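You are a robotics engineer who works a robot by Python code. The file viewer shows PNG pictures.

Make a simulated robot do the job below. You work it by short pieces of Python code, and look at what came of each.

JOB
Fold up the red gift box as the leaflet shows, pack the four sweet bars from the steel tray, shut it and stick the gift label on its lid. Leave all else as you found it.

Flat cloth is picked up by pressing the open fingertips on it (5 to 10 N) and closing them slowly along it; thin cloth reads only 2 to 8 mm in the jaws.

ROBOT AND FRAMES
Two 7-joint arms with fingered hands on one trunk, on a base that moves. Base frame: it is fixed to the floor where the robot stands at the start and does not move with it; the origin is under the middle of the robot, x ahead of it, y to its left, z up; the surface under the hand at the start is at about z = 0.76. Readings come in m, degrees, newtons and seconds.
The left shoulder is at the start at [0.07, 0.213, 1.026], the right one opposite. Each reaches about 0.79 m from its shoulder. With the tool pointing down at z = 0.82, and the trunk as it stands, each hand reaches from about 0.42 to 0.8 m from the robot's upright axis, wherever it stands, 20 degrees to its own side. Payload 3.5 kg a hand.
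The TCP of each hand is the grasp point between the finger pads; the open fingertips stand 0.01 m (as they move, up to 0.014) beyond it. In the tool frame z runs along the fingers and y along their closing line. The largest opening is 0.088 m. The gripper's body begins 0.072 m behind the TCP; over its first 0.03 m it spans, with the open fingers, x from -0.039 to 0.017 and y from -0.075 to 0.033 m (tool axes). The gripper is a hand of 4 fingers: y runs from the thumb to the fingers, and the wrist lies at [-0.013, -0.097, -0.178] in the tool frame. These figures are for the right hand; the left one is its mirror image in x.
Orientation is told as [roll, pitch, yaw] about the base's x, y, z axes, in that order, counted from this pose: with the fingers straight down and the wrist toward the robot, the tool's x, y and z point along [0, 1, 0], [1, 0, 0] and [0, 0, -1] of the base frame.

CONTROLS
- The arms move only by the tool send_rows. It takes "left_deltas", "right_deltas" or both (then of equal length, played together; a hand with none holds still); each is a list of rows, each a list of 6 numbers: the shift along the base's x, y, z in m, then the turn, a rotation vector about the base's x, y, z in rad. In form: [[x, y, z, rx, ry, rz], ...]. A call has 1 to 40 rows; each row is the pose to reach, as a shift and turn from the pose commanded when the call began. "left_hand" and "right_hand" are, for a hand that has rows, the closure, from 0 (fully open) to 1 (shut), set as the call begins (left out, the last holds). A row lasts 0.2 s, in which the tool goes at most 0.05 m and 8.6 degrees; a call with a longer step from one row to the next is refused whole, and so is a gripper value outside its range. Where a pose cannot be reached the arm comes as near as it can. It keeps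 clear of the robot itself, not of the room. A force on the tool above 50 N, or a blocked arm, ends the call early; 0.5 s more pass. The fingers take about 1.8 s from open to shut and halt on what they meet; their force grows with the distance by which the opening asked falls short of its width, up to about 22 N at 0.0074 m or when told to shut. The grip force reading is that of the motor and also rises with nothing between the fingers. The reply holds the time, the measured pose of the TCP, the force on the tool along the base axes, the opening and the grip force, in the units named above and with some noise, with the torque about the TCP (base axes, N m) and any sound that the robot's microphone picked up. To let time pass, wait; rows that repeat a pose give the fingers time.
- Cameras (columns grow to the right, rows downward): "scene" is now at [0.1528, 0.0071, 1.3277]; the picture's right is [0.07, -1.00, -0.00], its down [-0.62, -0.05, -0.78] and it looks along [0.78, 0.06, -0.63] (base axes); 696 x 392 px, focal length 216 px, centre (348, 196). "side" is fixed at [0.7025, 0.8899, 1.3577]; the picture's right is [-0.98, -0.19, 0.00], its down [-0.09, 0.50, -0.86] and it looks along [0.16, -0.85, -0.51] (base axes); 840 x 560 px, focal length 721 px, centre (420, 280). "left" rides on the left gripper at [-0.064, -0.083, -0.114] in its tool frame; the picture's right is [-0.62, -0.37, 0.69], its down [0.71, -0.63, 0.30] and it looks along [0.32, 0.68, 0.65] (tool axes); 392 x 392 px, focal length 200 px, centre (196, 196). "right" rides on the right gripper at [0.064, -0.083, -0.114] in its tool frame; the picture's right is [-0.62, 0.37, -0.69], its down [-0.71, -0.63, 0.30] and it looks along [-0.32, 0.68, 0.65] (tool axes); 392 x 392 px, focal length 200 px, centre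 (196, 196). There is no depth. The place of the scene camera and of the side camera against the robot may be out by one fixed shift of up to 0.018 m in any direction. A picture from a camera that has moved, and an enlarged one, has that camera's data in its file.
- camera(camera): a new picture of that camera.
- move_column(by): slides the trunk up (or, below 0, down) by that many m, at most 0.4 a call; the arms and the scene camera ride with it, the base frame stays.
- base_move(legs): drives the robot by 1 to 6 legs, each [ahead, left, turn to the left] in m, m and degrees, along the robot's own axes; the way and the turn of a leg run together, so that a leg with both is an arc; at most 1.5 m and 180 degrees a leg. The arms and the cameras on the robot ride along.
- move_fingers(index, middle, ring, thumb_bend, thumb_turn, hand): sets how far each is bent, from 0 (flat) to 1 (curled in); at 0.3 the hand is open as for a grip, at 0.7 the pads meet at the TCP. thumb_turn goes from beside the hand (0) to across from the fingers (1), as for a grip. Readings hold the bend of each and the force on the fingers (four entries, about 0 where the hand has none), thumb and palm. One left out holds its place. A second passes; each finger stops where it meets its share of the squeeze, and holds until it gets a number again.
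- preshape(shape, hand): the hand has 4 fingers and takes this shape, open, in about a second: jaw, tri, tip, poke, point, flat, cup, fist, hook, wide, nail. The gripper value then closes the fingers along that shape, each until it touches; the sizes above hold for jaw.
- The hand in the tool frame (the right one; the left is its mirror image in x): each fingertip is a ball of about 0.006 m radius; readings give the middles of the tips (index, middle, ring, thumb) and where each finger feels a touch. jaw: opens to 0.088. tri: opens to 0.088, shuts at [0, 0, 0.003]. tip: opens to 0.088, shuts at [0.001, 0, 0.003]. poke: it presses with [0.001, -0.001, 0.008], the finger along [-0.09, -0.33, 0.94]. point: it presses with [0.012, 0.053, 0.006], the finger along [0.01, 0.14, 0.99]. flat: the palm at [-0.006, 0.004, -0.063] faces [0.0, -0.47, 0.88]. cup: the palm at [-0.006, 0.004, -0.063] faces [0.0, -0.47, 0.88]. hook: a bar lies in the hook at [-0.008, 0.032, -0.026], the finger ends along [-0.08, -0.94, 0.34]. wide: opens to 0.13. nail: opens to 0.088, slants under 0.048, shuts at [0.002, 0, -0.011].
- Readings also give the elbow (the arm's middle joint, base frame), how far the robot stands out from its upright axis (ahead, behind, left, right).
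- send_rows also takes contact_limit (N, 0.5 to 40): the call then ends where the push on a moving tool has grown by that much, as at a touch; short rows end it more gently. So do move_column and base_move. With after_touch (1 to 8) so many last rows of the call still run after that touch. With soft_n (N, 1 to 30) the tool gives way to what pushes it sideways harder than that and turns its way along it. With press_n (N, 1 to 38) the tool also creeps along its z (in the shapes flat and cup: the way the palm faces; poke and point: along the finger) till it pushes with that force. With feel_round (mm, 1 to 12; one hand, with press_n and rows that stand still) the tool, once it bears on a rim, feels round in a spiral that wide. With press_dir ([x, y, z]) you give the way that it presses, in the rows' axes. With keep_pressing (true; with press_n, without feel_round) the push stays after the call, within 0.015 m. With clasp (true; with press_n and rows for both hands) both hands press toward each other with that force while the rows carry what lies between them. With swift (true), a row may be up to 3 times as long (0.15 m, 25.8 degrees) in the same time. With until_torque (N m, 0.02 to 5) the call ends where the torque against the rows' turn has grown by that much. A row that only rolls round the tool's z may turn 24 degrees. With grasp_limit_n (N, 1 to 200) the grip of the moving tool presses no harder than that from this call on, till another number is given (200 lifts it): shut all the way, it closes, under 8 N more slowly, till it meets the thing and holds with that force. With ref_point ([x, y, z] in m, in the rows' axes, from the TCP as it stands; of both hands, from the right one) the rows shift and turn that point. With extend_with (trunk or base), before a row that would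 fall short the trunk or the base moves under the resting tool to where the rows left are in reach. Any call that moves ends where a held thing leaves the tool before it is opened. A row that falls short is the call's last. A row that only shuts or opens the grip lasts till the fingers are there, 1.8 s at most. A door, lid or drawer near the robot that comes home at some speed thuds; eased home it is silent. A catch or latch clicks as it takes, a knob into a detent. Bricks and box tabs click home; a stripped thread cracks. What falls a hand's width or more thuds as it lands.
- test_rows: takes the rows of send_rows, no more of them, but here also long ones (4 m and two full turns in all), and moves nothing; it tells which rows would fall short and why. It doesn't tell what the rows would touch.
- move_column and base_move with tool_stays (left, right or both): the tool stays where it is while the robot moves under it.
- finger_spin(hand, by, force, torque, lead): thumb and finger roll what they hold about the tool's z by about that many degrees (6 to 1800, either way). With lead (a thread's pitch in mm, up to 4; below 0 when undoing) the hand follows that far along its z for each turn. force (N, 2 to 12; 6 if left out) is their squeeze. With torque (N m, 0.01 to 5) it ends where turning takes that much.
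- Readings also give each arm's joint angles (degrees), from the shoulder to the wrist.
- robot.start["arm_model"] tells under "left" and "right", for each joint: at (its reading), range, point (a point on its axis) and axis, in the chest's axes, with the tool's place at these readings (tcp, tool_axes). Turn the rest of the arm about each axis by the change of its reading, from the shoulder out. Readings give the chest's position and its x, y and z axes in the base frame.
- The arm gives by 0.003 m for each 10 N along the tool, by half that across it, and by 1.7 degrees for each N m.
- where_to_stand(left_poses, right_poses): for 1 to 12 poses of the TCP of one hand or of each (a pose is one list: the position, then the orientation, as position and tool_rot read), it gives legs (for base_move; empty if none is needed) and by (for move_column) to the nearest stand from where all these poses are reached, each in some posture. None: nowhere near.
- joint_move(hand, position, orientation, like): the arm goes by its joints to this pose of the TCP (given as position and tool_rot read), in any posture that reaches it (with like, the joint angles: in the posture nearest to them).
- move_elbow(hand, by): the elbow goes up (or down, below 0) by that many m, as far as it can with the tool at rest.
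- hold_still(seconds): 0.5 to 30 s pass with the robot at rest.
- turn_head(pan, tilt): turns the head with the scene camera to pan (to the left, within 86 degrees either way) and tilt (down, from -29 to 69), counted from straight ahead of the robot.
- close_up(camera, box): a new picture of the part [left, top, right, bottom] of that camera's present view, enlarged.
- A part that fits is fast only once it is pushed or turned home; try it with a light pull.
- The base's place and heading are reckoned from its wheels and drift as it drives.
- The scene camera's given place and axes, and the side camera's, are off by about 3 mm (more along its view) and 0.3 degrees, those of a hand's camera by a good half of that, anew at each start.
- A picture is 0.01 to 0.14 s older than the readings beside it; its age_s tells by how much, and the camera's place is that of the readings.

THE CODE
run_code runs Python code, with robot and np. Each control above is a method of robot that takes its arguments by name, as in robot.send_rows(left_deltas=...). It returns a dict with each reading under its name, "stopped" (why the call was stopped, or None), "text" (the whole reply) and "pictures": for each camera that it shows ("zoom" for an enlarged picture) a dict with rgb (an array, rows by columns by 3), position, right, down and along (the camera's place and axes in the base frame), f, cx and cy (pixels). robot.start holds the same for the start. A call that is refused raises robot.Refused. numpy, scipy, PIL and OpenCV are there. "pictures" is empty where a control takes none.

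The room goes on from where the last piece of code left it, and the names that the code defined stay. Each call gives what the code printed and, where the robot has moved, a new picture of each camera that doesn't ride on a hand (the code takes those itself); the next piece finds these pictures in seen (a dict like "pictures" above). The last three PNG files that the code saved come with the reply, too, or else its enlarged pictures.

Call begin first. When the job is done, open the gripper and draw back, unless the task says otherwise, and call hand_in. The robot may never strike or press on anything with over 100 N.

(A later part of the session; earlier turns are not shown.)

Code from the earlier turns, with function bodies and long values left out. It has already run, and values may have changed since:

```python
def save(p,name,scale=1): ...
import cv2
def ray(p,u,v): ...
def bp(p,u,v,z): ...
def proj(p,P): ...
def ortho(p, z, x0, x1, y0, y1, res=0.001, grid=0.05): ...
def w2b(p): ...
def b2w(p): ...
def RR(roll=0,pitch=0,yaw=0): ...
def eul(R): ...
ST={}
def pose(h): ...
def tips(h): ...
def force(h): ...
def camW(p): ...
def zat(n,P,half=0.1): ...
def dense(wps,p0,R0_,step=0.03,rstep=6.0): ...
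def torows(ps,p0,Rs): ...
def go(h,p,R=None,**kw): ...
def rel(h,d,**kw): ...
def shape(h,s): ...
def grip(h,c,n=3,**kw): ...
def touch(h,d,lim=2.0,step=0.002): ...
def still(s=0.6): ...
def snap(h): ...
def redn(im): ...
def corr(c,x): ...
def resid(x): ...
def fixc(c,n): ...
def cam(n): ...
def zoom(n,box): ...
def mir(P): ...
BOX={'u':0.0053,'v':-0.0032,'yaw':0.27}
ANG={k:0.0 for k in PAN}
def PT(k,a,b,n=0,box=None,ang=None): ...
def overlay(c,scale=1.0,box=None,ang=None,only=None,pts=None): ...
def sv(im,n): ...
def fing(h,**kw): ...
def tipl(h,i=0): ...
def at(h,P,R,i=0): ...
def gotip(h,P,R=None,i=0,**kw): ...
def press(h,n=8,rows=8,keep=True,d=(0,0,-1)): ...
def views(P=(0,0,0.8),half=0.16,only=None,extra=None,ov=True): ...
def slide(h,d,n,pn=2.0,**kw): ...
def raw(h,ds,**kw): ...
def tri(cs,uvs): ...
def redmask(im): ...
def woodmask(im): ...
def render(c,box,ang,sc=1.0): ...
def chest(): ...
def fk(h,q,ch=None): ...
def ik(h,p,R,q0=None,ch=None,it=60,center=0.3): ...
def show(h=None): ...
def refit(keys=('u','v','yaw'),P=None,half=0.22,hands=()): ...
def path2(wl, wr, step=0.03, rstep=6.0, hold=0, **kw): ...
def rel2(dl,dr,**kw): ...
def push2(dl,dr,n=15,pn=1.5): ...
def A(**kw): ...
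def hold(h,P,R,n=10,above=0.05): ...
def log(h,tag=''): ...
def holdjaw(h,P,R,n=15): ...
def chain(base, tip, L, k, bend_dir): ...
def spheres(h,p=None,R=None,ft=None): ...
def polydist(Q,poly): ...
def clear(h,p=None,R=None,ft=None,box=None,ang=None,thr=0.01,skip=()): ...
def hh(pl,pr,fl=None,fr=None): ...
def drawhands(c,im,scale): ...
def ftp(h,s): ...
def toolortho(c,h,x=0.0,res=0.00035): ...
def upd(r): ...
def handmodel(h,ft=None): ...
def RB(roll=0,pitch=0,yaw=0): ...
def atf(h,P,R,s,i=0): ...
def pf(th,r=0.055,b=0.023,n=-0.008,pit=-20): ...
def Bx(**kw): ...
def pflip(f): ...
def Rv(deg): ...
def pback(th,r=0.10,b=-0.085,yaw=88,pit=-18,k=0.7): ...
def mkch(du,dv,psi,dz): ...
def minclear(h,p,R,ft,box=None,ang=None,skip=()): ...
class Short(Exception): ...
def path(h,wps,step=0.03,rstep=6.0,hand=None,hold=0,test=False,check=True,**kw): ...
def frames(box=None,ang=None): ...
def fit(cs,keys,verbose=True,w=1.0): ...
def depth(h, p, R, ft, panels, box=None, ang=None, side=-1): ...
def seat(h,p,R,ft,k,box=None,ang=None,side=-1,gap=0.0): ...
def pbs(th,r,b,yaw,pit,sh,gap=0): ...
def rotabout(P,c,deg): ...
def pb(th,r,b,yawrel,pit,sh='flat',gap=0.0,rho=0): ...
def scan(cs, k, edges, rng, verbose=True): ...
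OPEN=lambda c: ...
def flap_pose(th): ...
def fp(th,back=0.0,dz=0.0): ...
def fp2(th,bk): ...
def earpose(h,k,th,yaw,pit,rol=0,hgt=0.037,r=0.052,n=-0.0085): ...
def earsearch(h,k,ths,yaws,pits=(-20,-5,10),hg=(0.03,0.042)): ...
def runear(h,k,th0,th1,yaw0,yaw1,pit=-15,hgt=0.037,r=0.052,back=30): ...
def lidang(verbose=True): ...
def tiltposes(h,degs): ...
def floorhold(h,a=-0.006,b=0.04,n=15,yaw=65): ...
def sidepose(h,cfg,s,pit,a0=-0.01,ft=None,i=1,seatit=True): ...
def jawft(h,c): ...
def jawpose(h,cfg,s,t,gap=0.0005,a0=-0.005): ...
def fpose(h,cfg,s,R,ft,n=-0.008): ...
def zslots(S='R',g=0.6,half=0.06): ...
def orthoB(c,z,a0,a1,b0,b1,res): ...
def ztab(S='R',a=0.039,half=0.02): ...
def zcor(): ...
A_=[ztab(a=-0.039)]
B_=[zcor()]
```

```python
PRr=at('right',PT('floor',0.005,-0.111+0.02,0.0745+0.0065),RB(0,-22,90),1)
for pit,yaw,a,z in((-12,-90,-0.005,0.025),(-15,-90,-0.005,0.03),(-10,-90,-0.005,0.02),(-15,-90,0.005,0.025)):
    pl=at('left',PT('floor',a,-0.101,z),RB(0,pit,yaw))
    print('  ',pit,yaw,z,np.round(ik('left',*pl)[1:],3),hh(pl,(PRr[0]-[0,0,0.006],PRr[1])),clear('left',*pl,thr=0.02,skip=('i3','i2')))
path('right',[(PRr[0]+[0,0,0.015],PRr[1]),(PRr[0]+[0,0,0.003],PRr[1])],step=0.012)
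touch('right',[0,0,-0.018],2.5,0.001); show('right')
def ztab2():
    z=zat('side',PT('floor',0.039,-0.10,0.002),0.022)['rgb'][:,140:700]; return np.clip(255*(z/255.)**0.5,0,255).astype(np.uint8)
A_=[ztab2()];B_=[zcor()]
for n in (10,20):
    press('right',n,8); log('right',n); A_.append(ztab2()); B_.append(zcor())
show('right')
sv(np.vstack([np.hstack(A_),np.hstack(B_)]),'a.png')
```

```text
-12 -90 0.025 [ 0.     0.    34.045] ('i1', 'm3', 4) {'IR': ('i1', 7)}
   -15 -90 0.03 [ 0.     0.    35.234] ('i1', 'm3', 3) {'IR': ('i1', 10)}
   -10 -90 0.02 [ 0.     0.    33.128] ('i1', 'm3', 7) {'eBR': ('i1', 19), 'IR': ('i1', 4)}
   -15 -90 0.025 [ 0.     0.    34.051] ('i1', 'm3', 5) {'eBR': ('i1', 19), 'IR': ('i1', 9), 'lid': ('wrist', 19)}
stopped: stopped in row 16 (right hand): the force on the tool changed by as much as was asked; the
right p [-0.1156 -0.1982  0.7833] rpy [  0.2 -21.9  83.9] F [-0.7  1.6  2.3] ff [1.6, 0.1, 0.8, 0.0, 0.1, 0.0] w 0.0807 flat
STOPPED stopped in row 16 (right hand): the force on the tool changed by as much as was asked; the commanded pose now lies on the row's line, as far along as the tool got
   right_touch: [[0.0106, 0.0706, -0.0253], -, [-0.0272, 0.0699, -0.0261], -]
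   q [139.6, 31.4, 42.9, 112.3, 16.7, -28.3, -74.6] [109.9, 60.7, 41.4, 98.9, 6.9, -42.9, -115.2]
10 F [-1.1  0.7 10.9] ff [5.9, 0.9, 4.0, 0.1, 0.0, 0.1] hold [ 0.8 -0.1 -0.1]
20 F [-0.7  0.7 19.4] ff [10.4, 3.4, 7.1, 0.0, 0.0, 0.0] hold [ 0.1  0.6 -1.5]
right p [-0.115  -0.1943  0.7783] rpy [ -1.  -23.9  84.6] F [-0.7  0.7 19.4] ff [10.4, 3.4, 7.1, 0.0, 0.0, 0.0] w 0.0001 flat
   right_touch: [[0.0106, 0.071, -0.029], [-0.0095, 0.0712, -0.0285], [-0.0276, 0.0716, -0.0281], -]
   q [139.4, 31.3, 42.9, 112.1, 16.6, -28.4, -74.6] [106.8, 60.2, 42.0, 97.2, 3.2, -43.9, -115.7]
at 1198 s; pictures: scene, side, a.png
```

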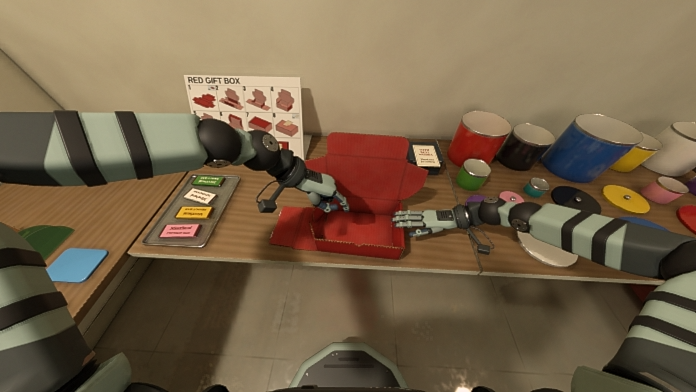

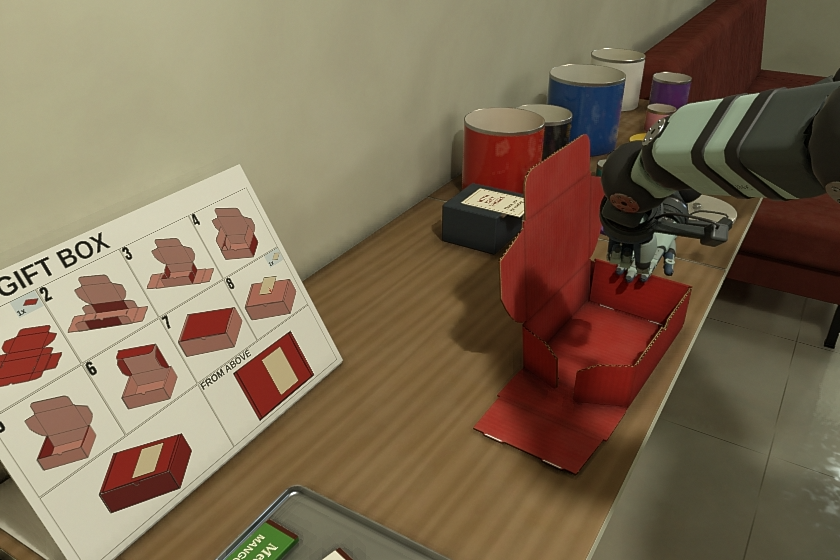

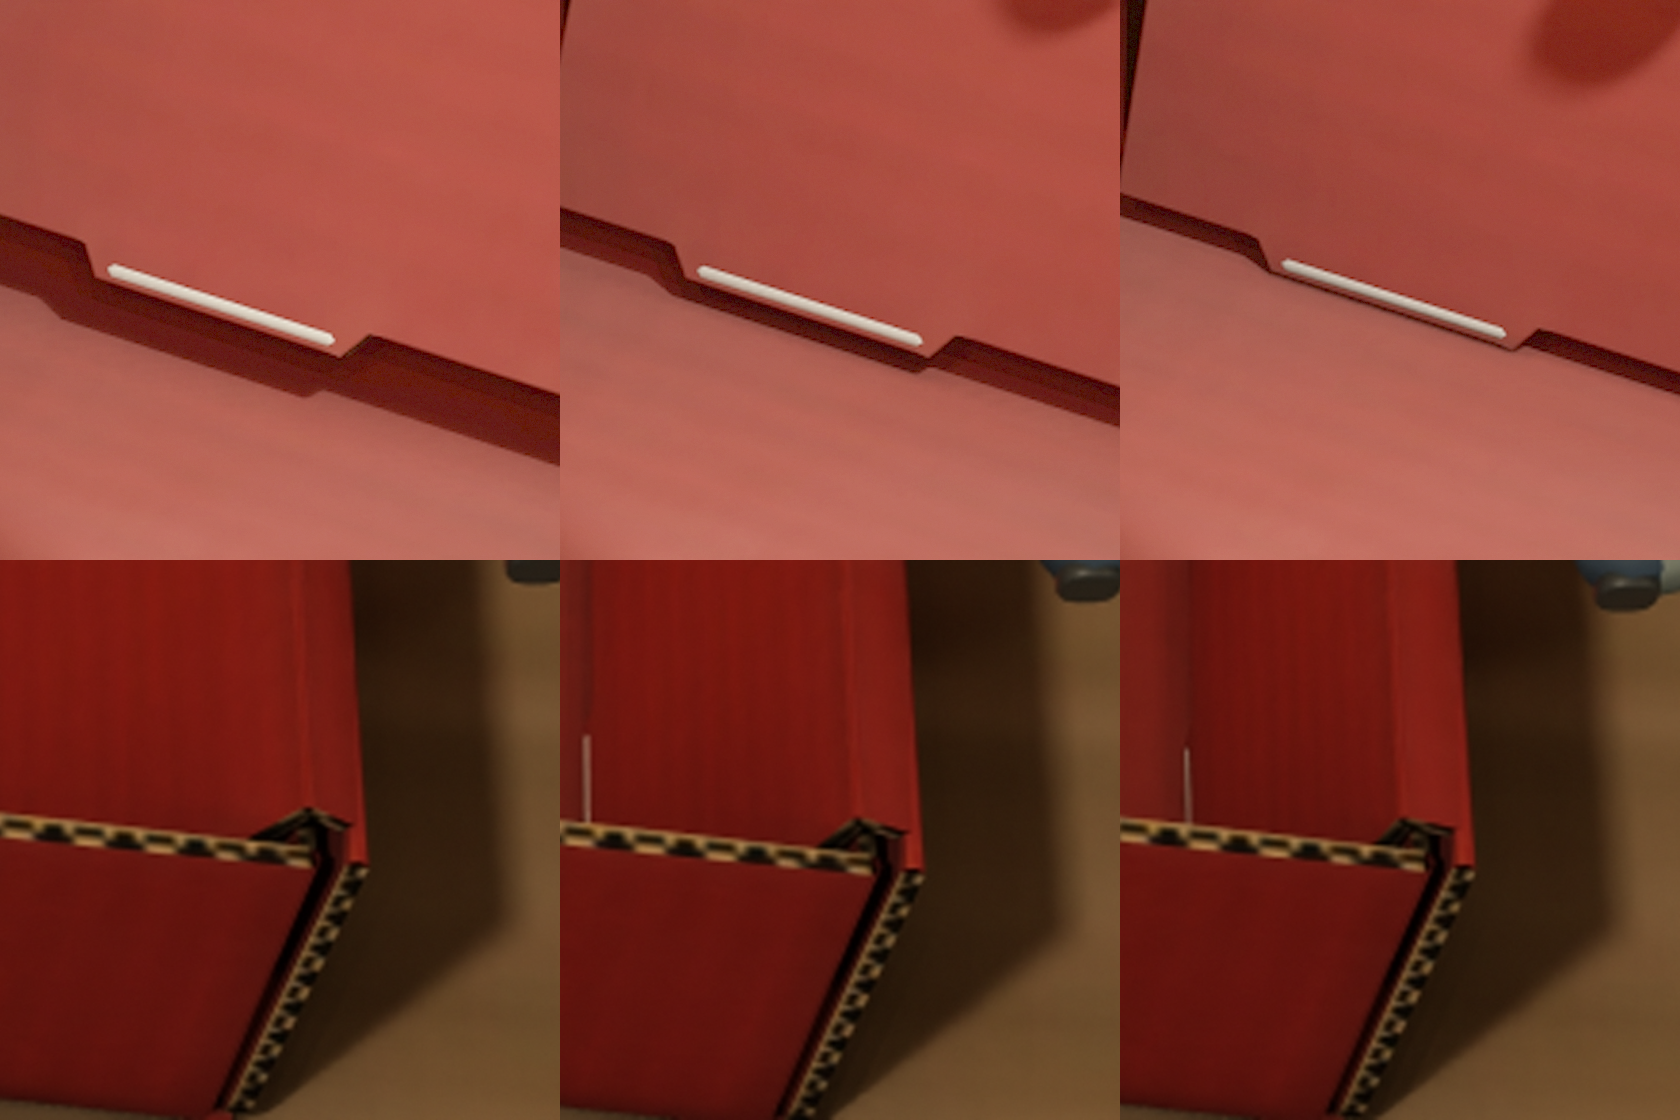

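```python
Rl=RB(0,-17,-90)
def lp(b,z=0.022): return at('left',PT('floor',0.0,b,z),Rl)
for b in (-0.07,-0.09,-0.102): print(b,hh(lp(b),pose('right')),clear('left',*lp(b),thr=0.02,skip=('i3','i2')))
path('left',[lp(-0.05,0.12),lp(-0.06,0.06),lp(-0.075)],step=0.02)
go('left',*lp(-0.088),step=0.004)
ims=[]
for b in (-0.093,-0.097,-0.100,-0.103):
    r=go('left',*lp(b),step=0.0015,hold=2); log('left',b)
    if ST['left_finger forces'][0]>8: break
print([k for k in r if 'left_' not in k and 'right_' not in k])
sv(np.hstack([ztab2(),zcor()]),'a.png'); sv(cv2.resize(zat('scene',PT('floor',0,-0.1,0.02),0.06)['rgb'],None,fx=1.6,fy=1.6),'b.png')
```

```text
-0.07 ('i2', 'm3', 26) {'F': ('cam', 15), 'eFL': ('cam', 18)}
-0.09 ('i1', 'm3', 9) {'F': ('cam', 15), 'IR': ('i1', 18)}
-0.102 ('i1', 'm3', 2) {'F': ('cam', 15), 'IR': ('i1', 7)}
-0.093 F [ 0.2 -0.4 -0.3] ff [0.0, 0.1, 0.0, 0.0, 0.0, 0.0] hold [-0.3  1.4 19.3]
-0.097 F [ 0.3 -0.9  0. ] ff [0.0, 0.1, 0.1, 0.0, 0.0, 0.1] hold [-0.   1.5 19.2]
-0.1 F [0.7 3.2 1.3] ff [3.0, 0.0, 0.0, 0.0, 0.0, 0.0] hold [-0.2  0.8 23.1]
-0.103 F [0.5 4.7 0.4] ff [5.3, 0.0, 0.0, 0.0, 0.1, 0.0] hold [-0.1 -2.  19.1]
['stopped', 'text', 'time_s', "left joints allow a turn about the tool's z of", 'trunk travel left (down, up)', 'robot x, y, heading', 'stands out', 'chest position', 'chest axes', 'head pan, tilt', 'pictures']
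at 1210 s; pictures: scene, side, a.png, b.png
```

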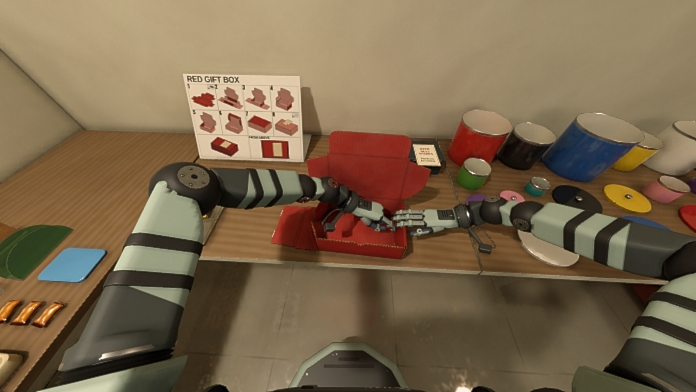

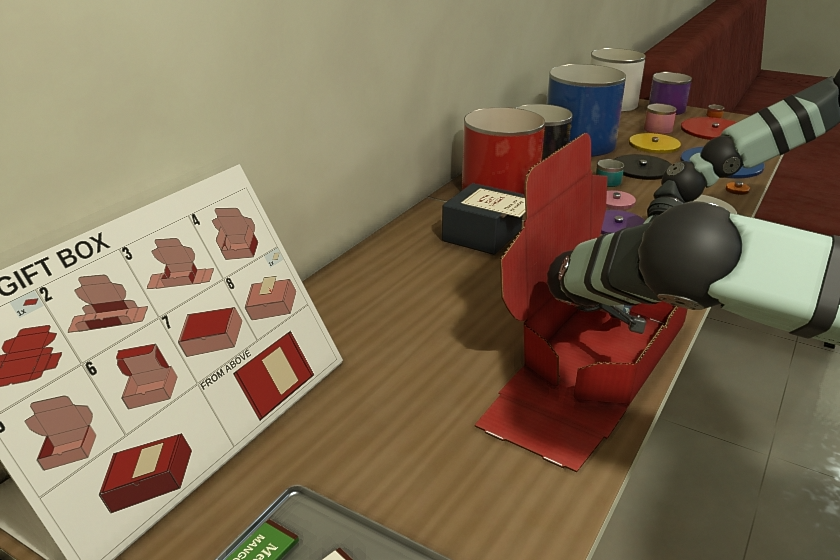

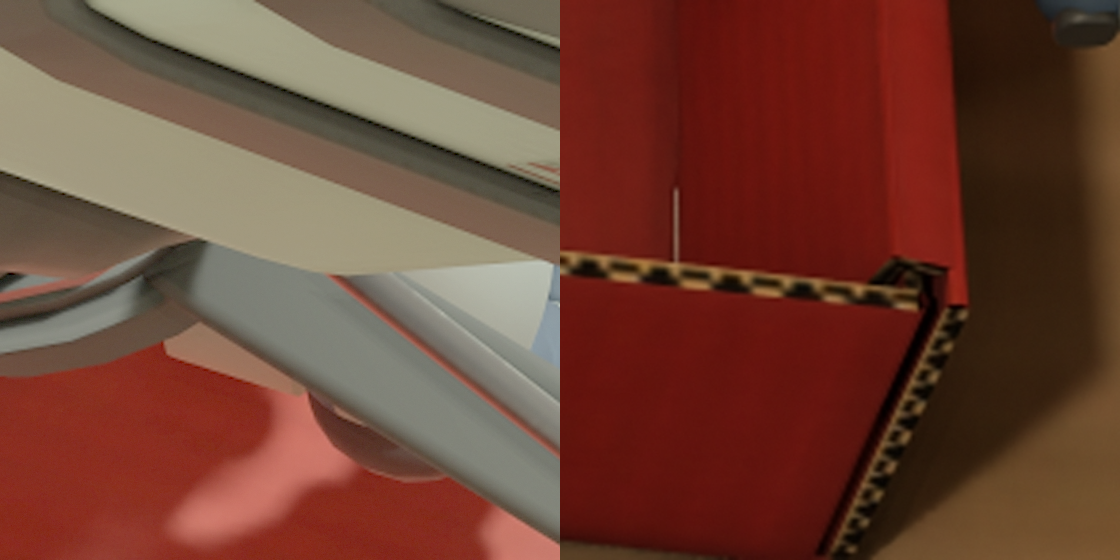

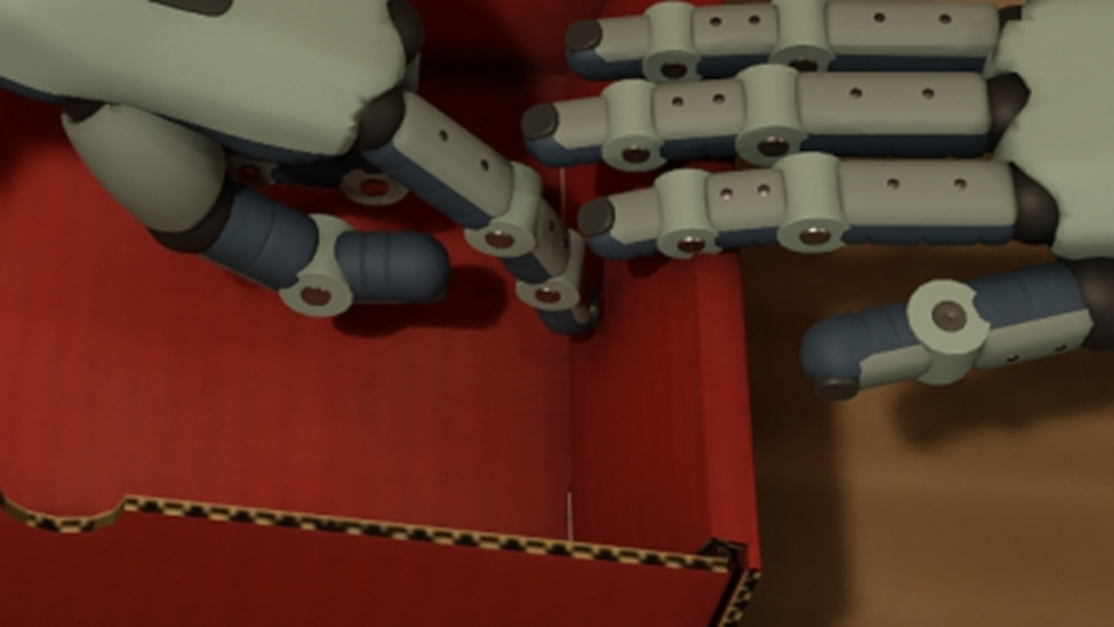

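```python
press('right',8,8); log('right'); log('left')
B_=[zcor()]
for i in range(3):
    if ST['left_finger forces'][0]>2.5: break
    raw('left',[[0,-0.0012,0],[0,-0.0025,0],[0,-0.0025,0]]); log('left',i)
B_.append(zcor()); show('left')
sv(np.hstack(B_),'a.png'); sv(cv2.resize(zat('scene',PT('floor',0,-0.1,0.02),0.06)['rgb'],None,fx=1.6,fy=1.6),'b.png')
sv(cv2.resize(np.clip(255*(zat('left',PT('floor',-0.03,-0.11,0.005),0.04)['rgb']/255.)**0.5,0,255).astype(np.uint8),None,fx=2,fy=2),'c.png')
```

```text
F [-0.4 -1.4  8.7] ff [3.1, 0.0, 4.5, 0.0, 0.0, 0.0] hold [ 1.4  2.9 -0.6]
 F [ 1.4  2.9 -0.6] ff [3.4, 0.1, 0.0, 0.0, 0.0, 0.1] hold [-0.4 -1.4  8.7]
left p [-0.0902 -0.0831  0.7697] rpy [  0.  -16.6 -95.9] F [ 1.4  2.9 -0.6] ff [3.4, 0.1, 0.0, 0.0, 0.0, 0.1] w 0.0 point
   left_touch: [[-0.0092, 0.0603, 0.0029], -, -, -]
   right_touch: [[0.0103, 0.0636, -0.0279], -, [-0.0277, 0.0628, -0.0288], -]
   q [101.5, 12.2, 47.2, 82.0, -5.8, -29.3, -90.9] [110.0, 60.8, 41.1, 98.8, 5.7, -43.4, -115.0]
at 1212 s; pictures: scene, side, a.png, b.png, c.png
```

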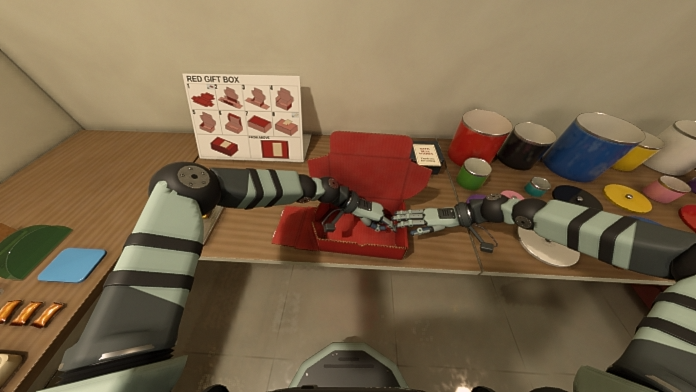

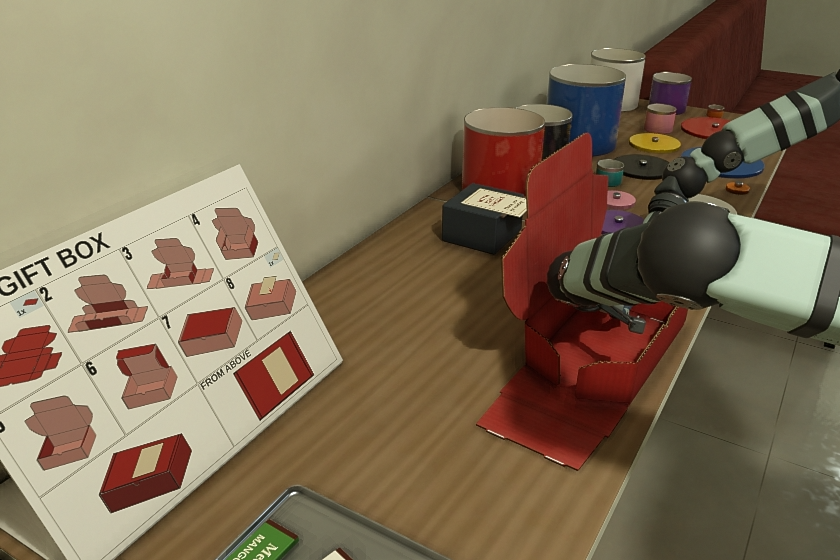

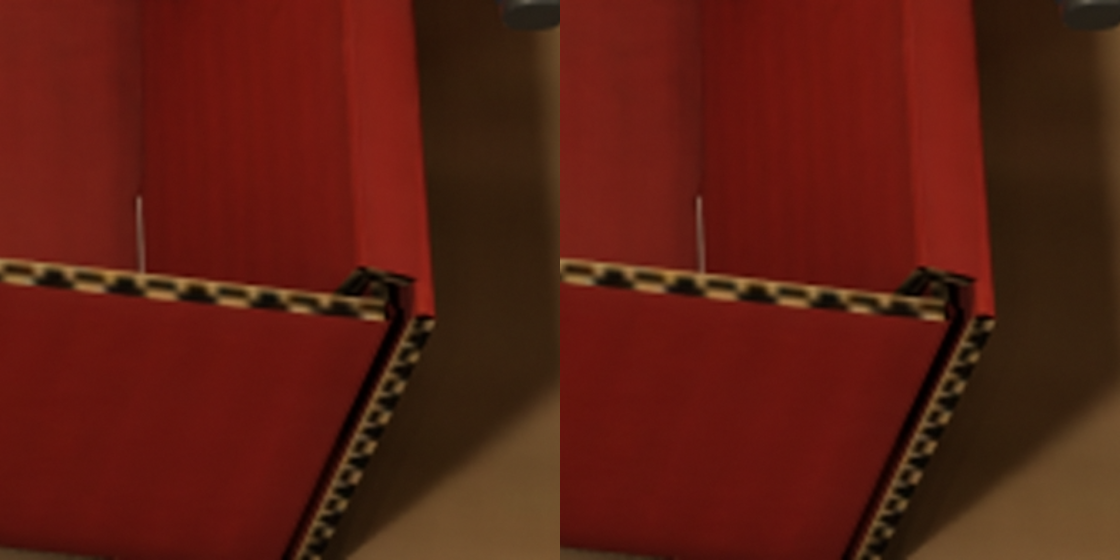

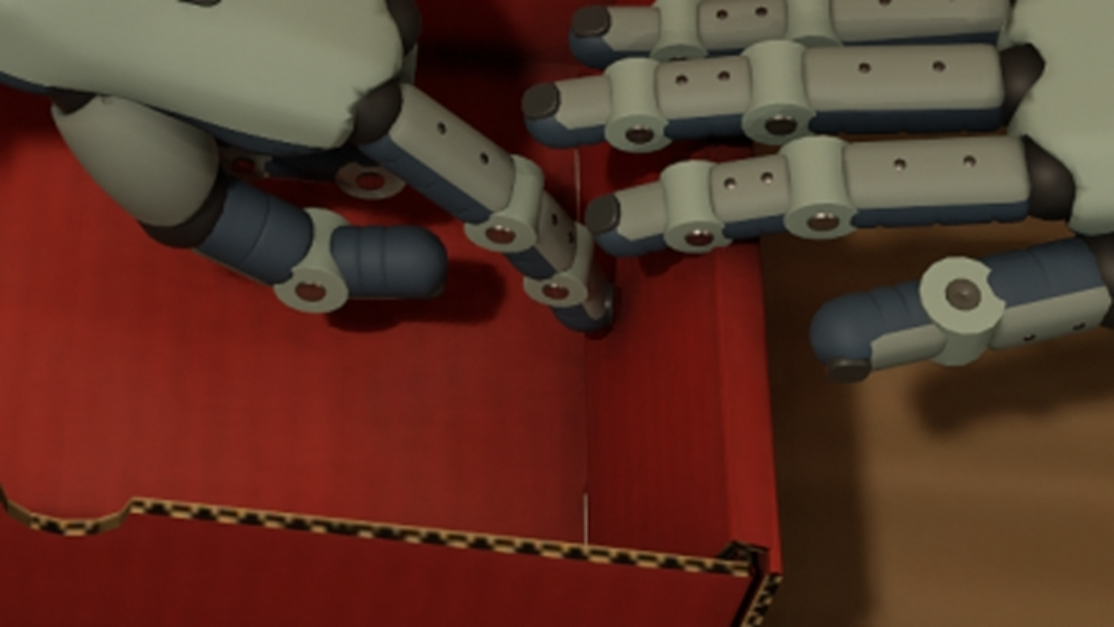

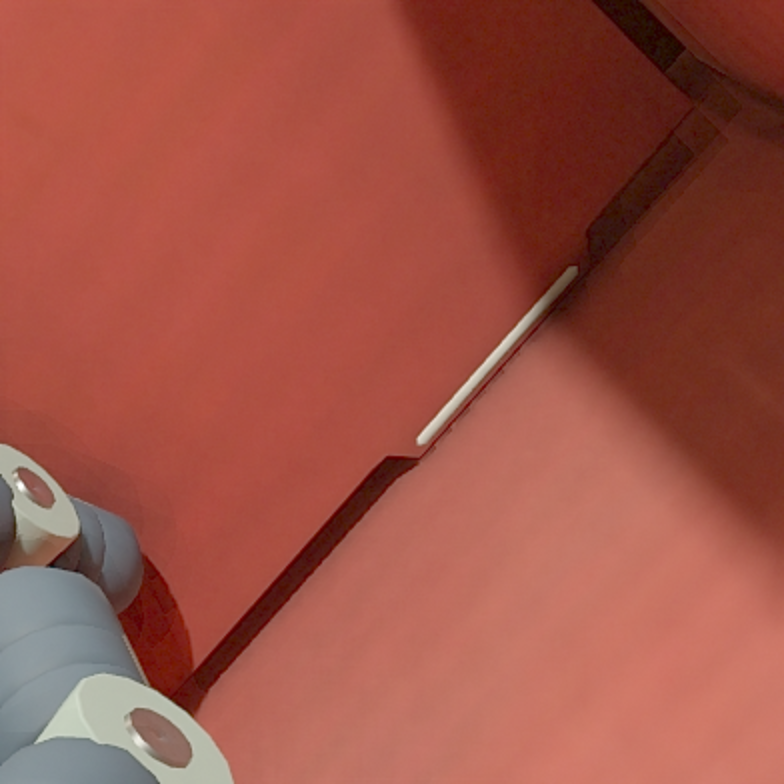

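```python
rel('left',[0,0.02,0.002],step=0.005); rel('left',[0,0.03,0.10]); rel('left',[0,0.08,0.03])
A_=[ztab2()];B_=[zcor()]
raw('right',[[0,0,0.004*i] for i in range(1,6)]); A_.append(ztab2()); B_.append(zcor())
rel('right',[0,0.0,0.075]); shape('right','jaw'); grip('right',0.5); still(0.8)
cs=refit(['u','v','yaw','B'],P=[-0.07,-0.02,0.8])
sv(np.vstack([np.hstack(A_),np.hstack(B_)]),'a.png')
```

```text
fit {'u': -0.0982, 'v': -0.0389, 'yaw': -5.7, 'B': 86.4} 3994
at 1222 s; pictures: scene, side, a.png
```

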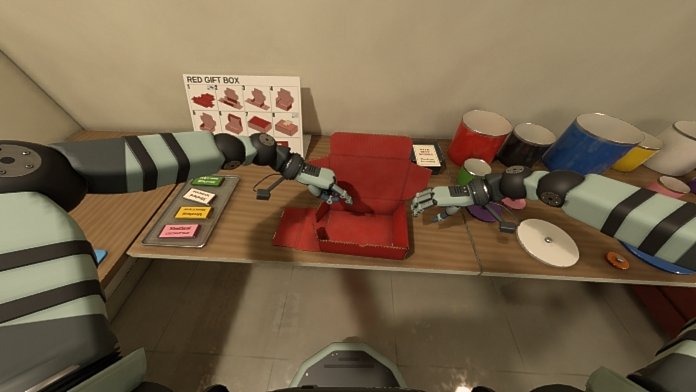

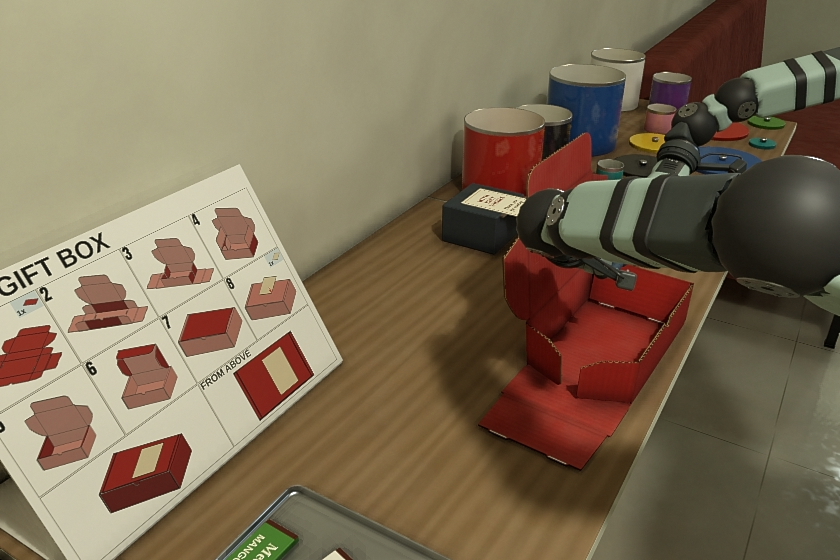

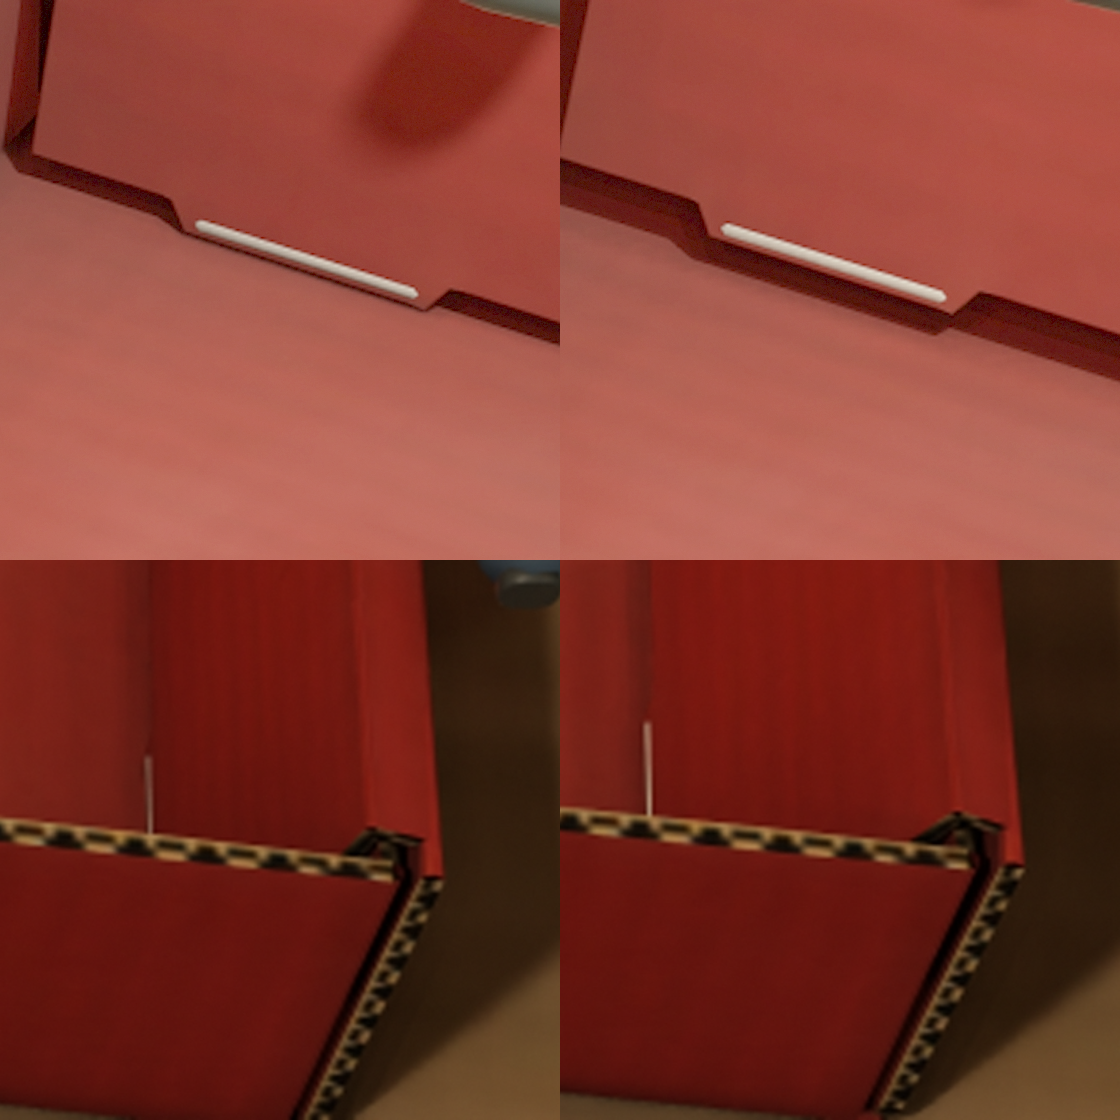

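```python
h='right'
Rq=RB(0,-3,90)
def pq(b,z): return PT('floor',-0.006,b,z)
path(h,[(pq(-0.104,0.10),Rq),(pq(-0.104,0.06),Rq),(pq(-0.104,0.022),Rq)],step=0.012); log(h)
A_=[];B_=[]
for c,b in ((0.65,-0.105),(0.74,-0.107),(0.8,-0.109),(0.85,-0.1105),(0.89,-0.1115),(0.93,-0.112)):
    r=path(h,[(pq(b,0.022),Rq)],hand=c,hold=3); log(h,c); print('   w',ST['right_gripper_width'])
    if c>=0.85: A_.append(ztab2()); B_.append(zcor())
sv(np.vstack([np.hstack(A_),np.hstack(B_)]),'a.png')
```

```text
F [ 0.2 -1.7  0. ] ff [0.0, 0.1, 0.0, 0.0, 0.0, 0.0] hold [-0.5  0.  -0.1]
0.65 F [-0.5 -0.6 -0.2] ff [0.0, 0.0, 0.0, 0.0, 0.0, 0.0] hold [ 0.5 -0.2  1.3]
   w 0.0305
0.74 F [-0.   0.4  0.2] ff [0.1, 0.1, 0.0, 0.1, 0.0, 0.1] hold [ 1.   0.2 -0.7]
   w 0.0235
0.8 F [ 0.3 -0.  -0.5] ff [0.0, 0.1, 0.0, 0.1, 0.1, 0.1] hold [0.7 0.2 0.1]
   w 0.0176
0.85 F [-0.3  0.1  0.1] ff [0.0, 0.1, 0.0, 0.1, 0.1, 0.1] hold [0.1 0.1 0. ]
   w 0.0142
0.89 F [ 0.3 -0.1  0.3] ff [1.4, 1.0, 1.7, 0.0, 4.2, 0.1] hold [ 0.4  0.2 -1.4]
   w 0.0104
0.93 F [ 0.1  0.6 -0.6] ff [2.6, 1.5, 1.6, 0.1, 5.3, 0.1] hold [-0.6 -0.1 -0.6]
   w 0.0066
at 1232 s; pictures: scene, side, a.png
```

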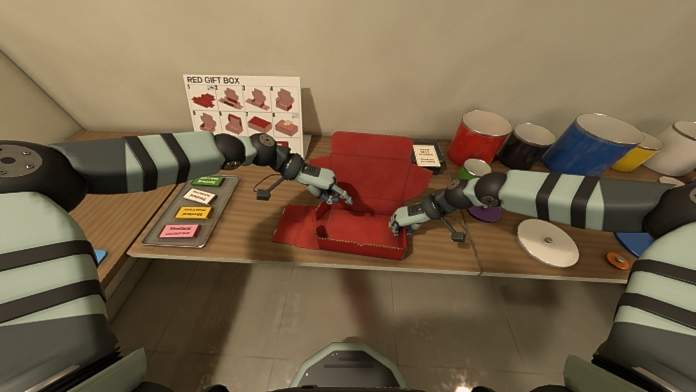

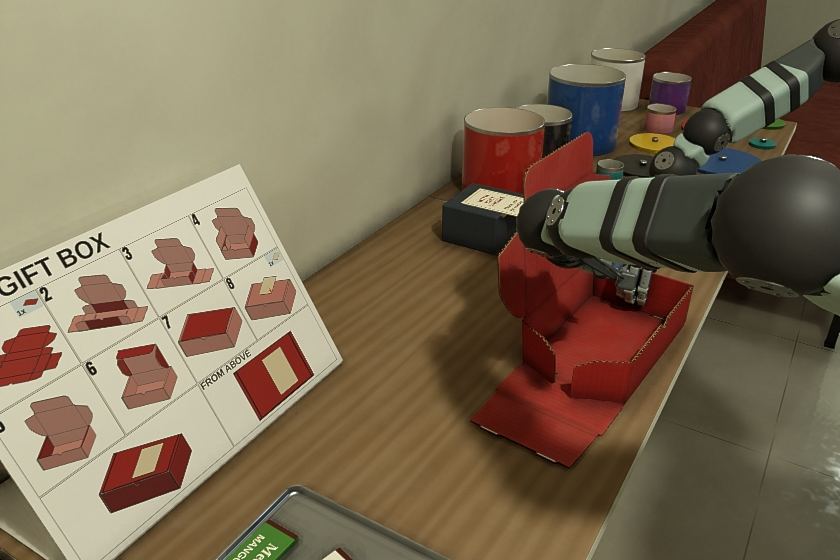

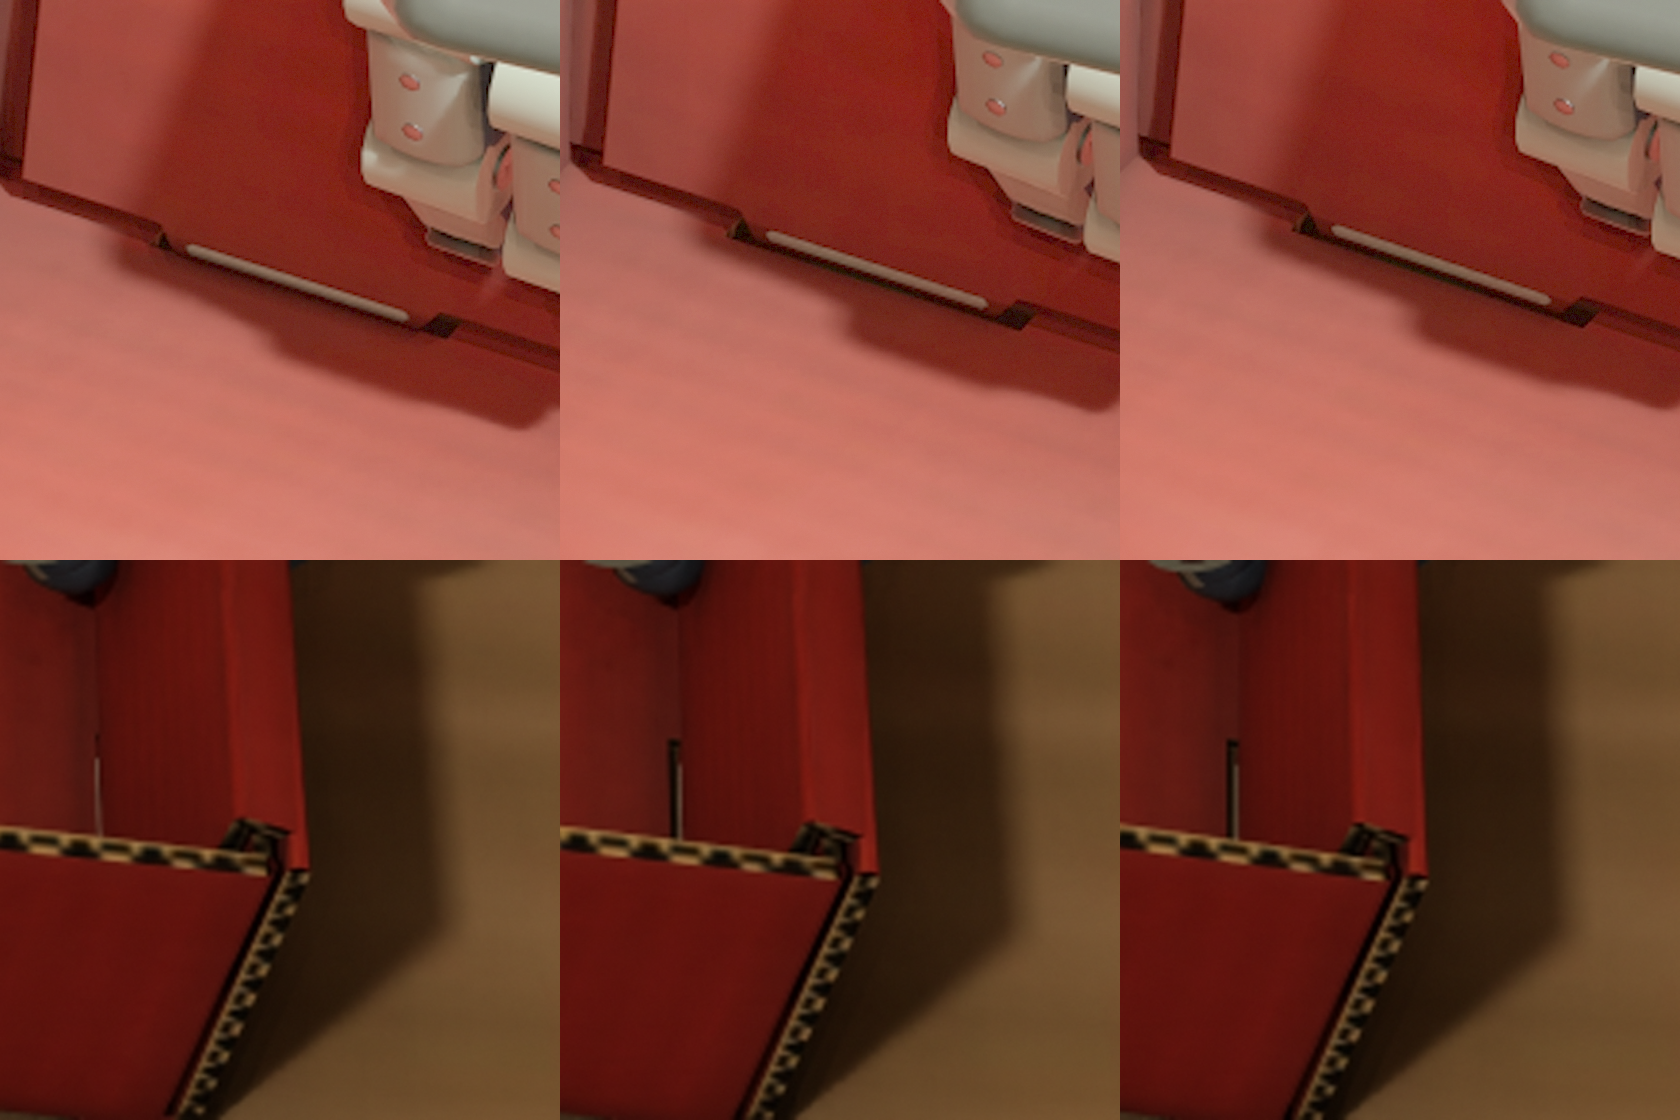

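```python
A_=[];B_=[]
for c in (0.85,0.75,0.6):
    r=grip(h,c,4); log(h,c); A_.append(ztab2()); B_.append(zcor())
sv(np.vstack([np.hstack(A_),np.hstack(B_)]),'a.png')
```

```text
0.85 F [-0.7 -0.5  0.6] ff [0.0, 0.1, 0.0, 0.0, 0.0, 0.1] hold [ 1.3  0.2 -0.6]
0.75 F [ 0.8 -1.2  0.4] ff [0.0, 0.0, 0.0, 0.0, 0.0, 0.1] hold [-0.3 -0.5 -0.9]
0.6 F [0.6 0.1 0.6] ff [0.1, 0.1, 0.0, 0.0, 0.1, 0.0] hold [-0.3  0.1  0.2]
at 1237 s; pictures: scene, side, a.png
```

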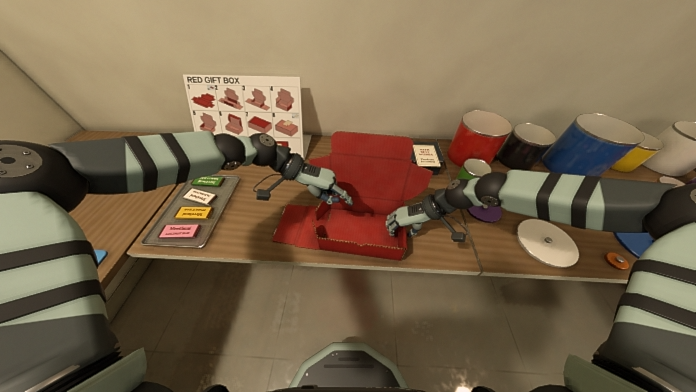

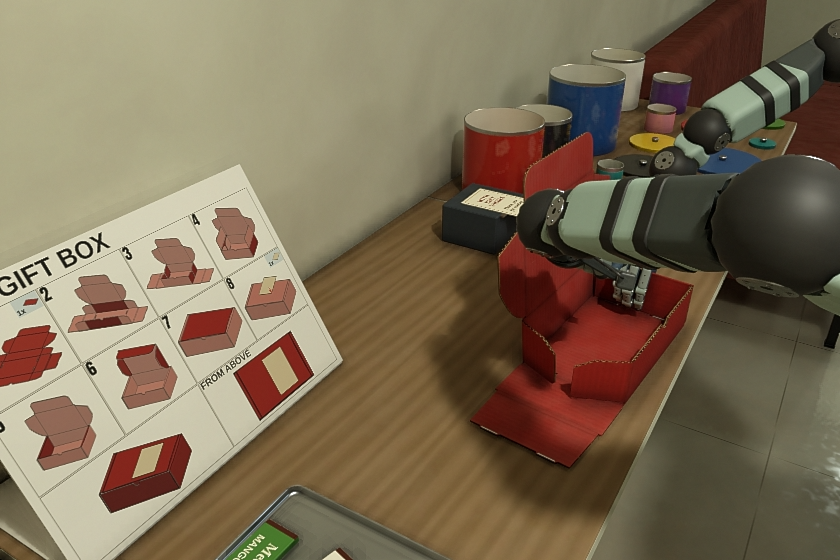

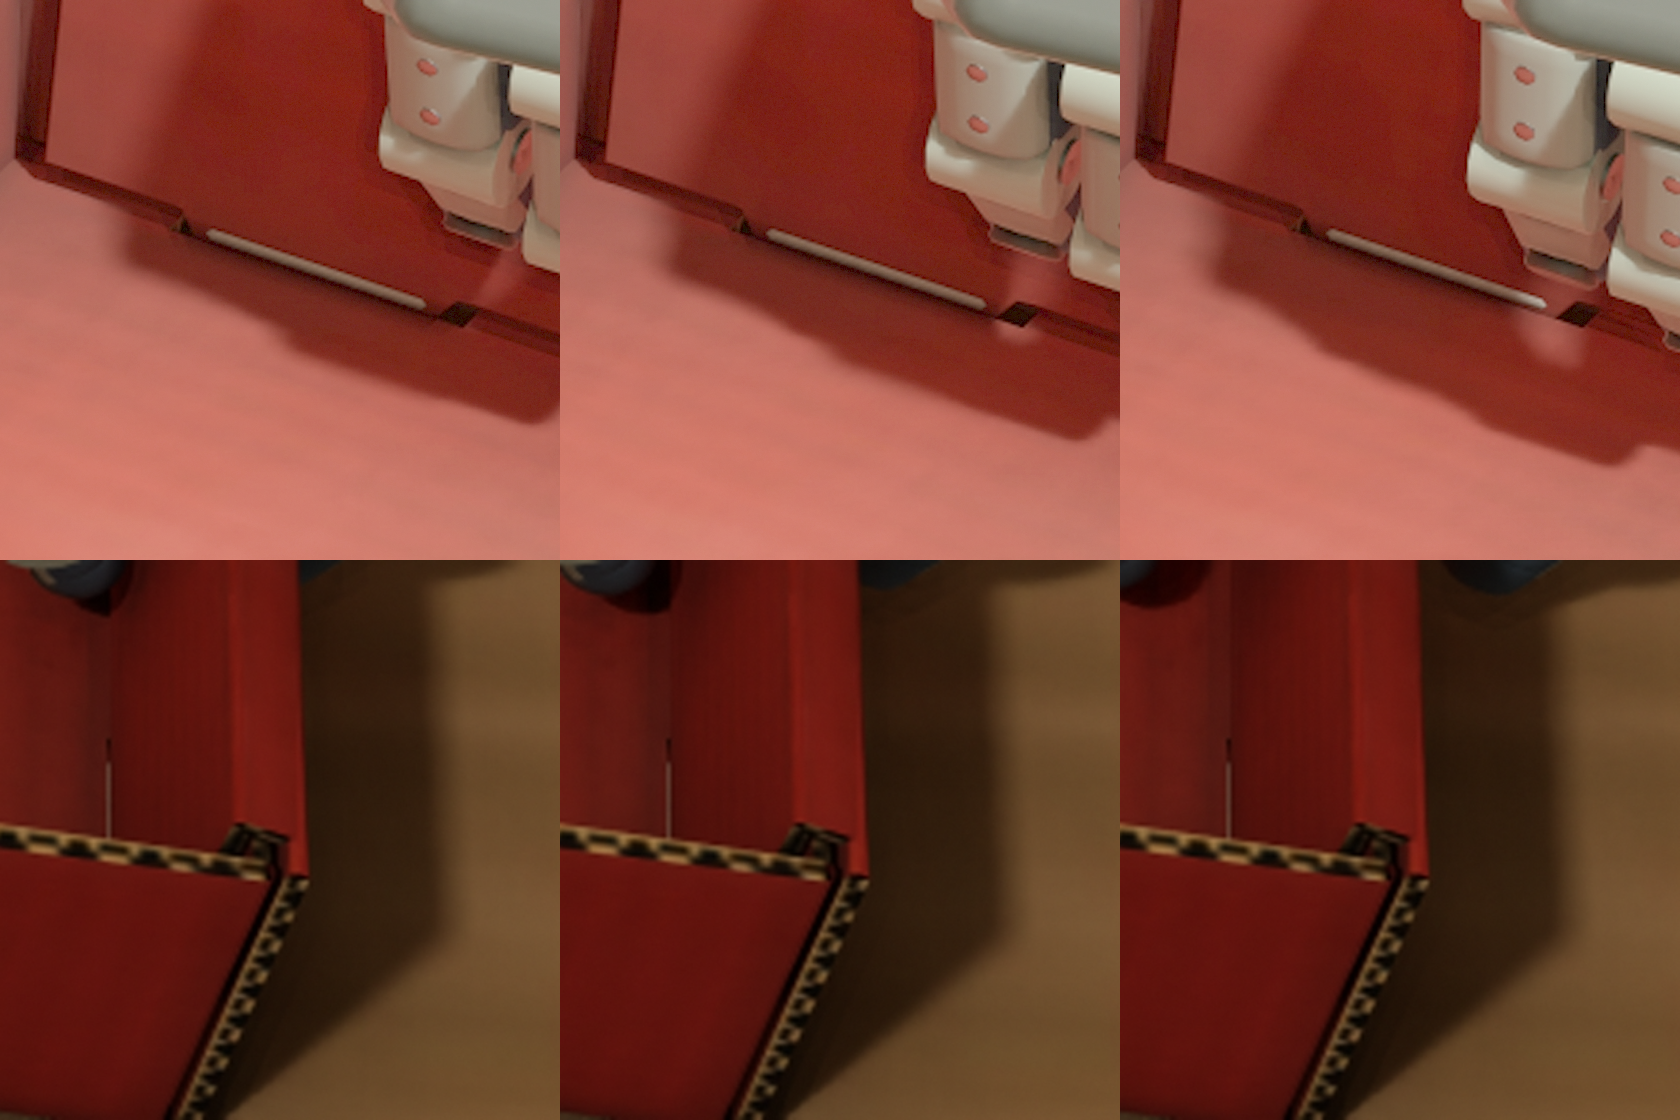

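```python
rel('right',[0,0,0.085],step=0.012); rel('right',[0,-0.08,0.0])
shape('right','flat'); still(1.0)
ANG.update(SR=89,PR=88,IR=91)
cs=refit(['u','v','yaw','B'],P=[-0.07,-0.02,0.8])
def toppress(h,ns=(15,28),a=0.005):
    sg=-1 if h=='right' else 1
    P_=at(h,PT('floor',a,sg*(0.111-0.024),0.0725+0.0065),RB(0,-21,-90*sg),1)
    path(h,[(P_[0]+[0,0,0.02],P_[1]),(P_[0]+[0,0,0.002],P_[1])],step=0.012)
    touch(h,[0,0,-0.018],2.5,0.001)
    for n in ns:
        r=press(h,n,8,keep=False); log(h,n)
    return r
A_=[ztab2()];B_=[zcor()]
r=toppress('right'); A_.append(ztab2()); B_.append(zcor())
raw('right',[[0,0,0.004*i] for i in range(1,9)]); A_.append(ztab2()); B_.append(zcor())
sv(np.vstack([np.hstack(A_),np.hstack(B_)]),'a.png')
```

```text
fit {'u': -0.0955, 'v': -0.0373, 'yaw': -7.8, 'B': 86.6} 3887
stopped: stopped in row 15 (right hand): the force on the tool changed by as much as was asked; the
SOUND heard: click, click
15 F [ 0.8  1.3 17.9] ff [7.0, 6.0, 4.1, 0.1, 0.0, 0.0] hold [ 0.8 -0.9  0.1]
28 F [ 0.6  0.9 24.9] ff [13.3, 2.5, 9.0, 0.0, 0.1, 0.0] hold [-0.2 -0.1  2. ]
at 1254 s; pictures: scene, side, a.png
```

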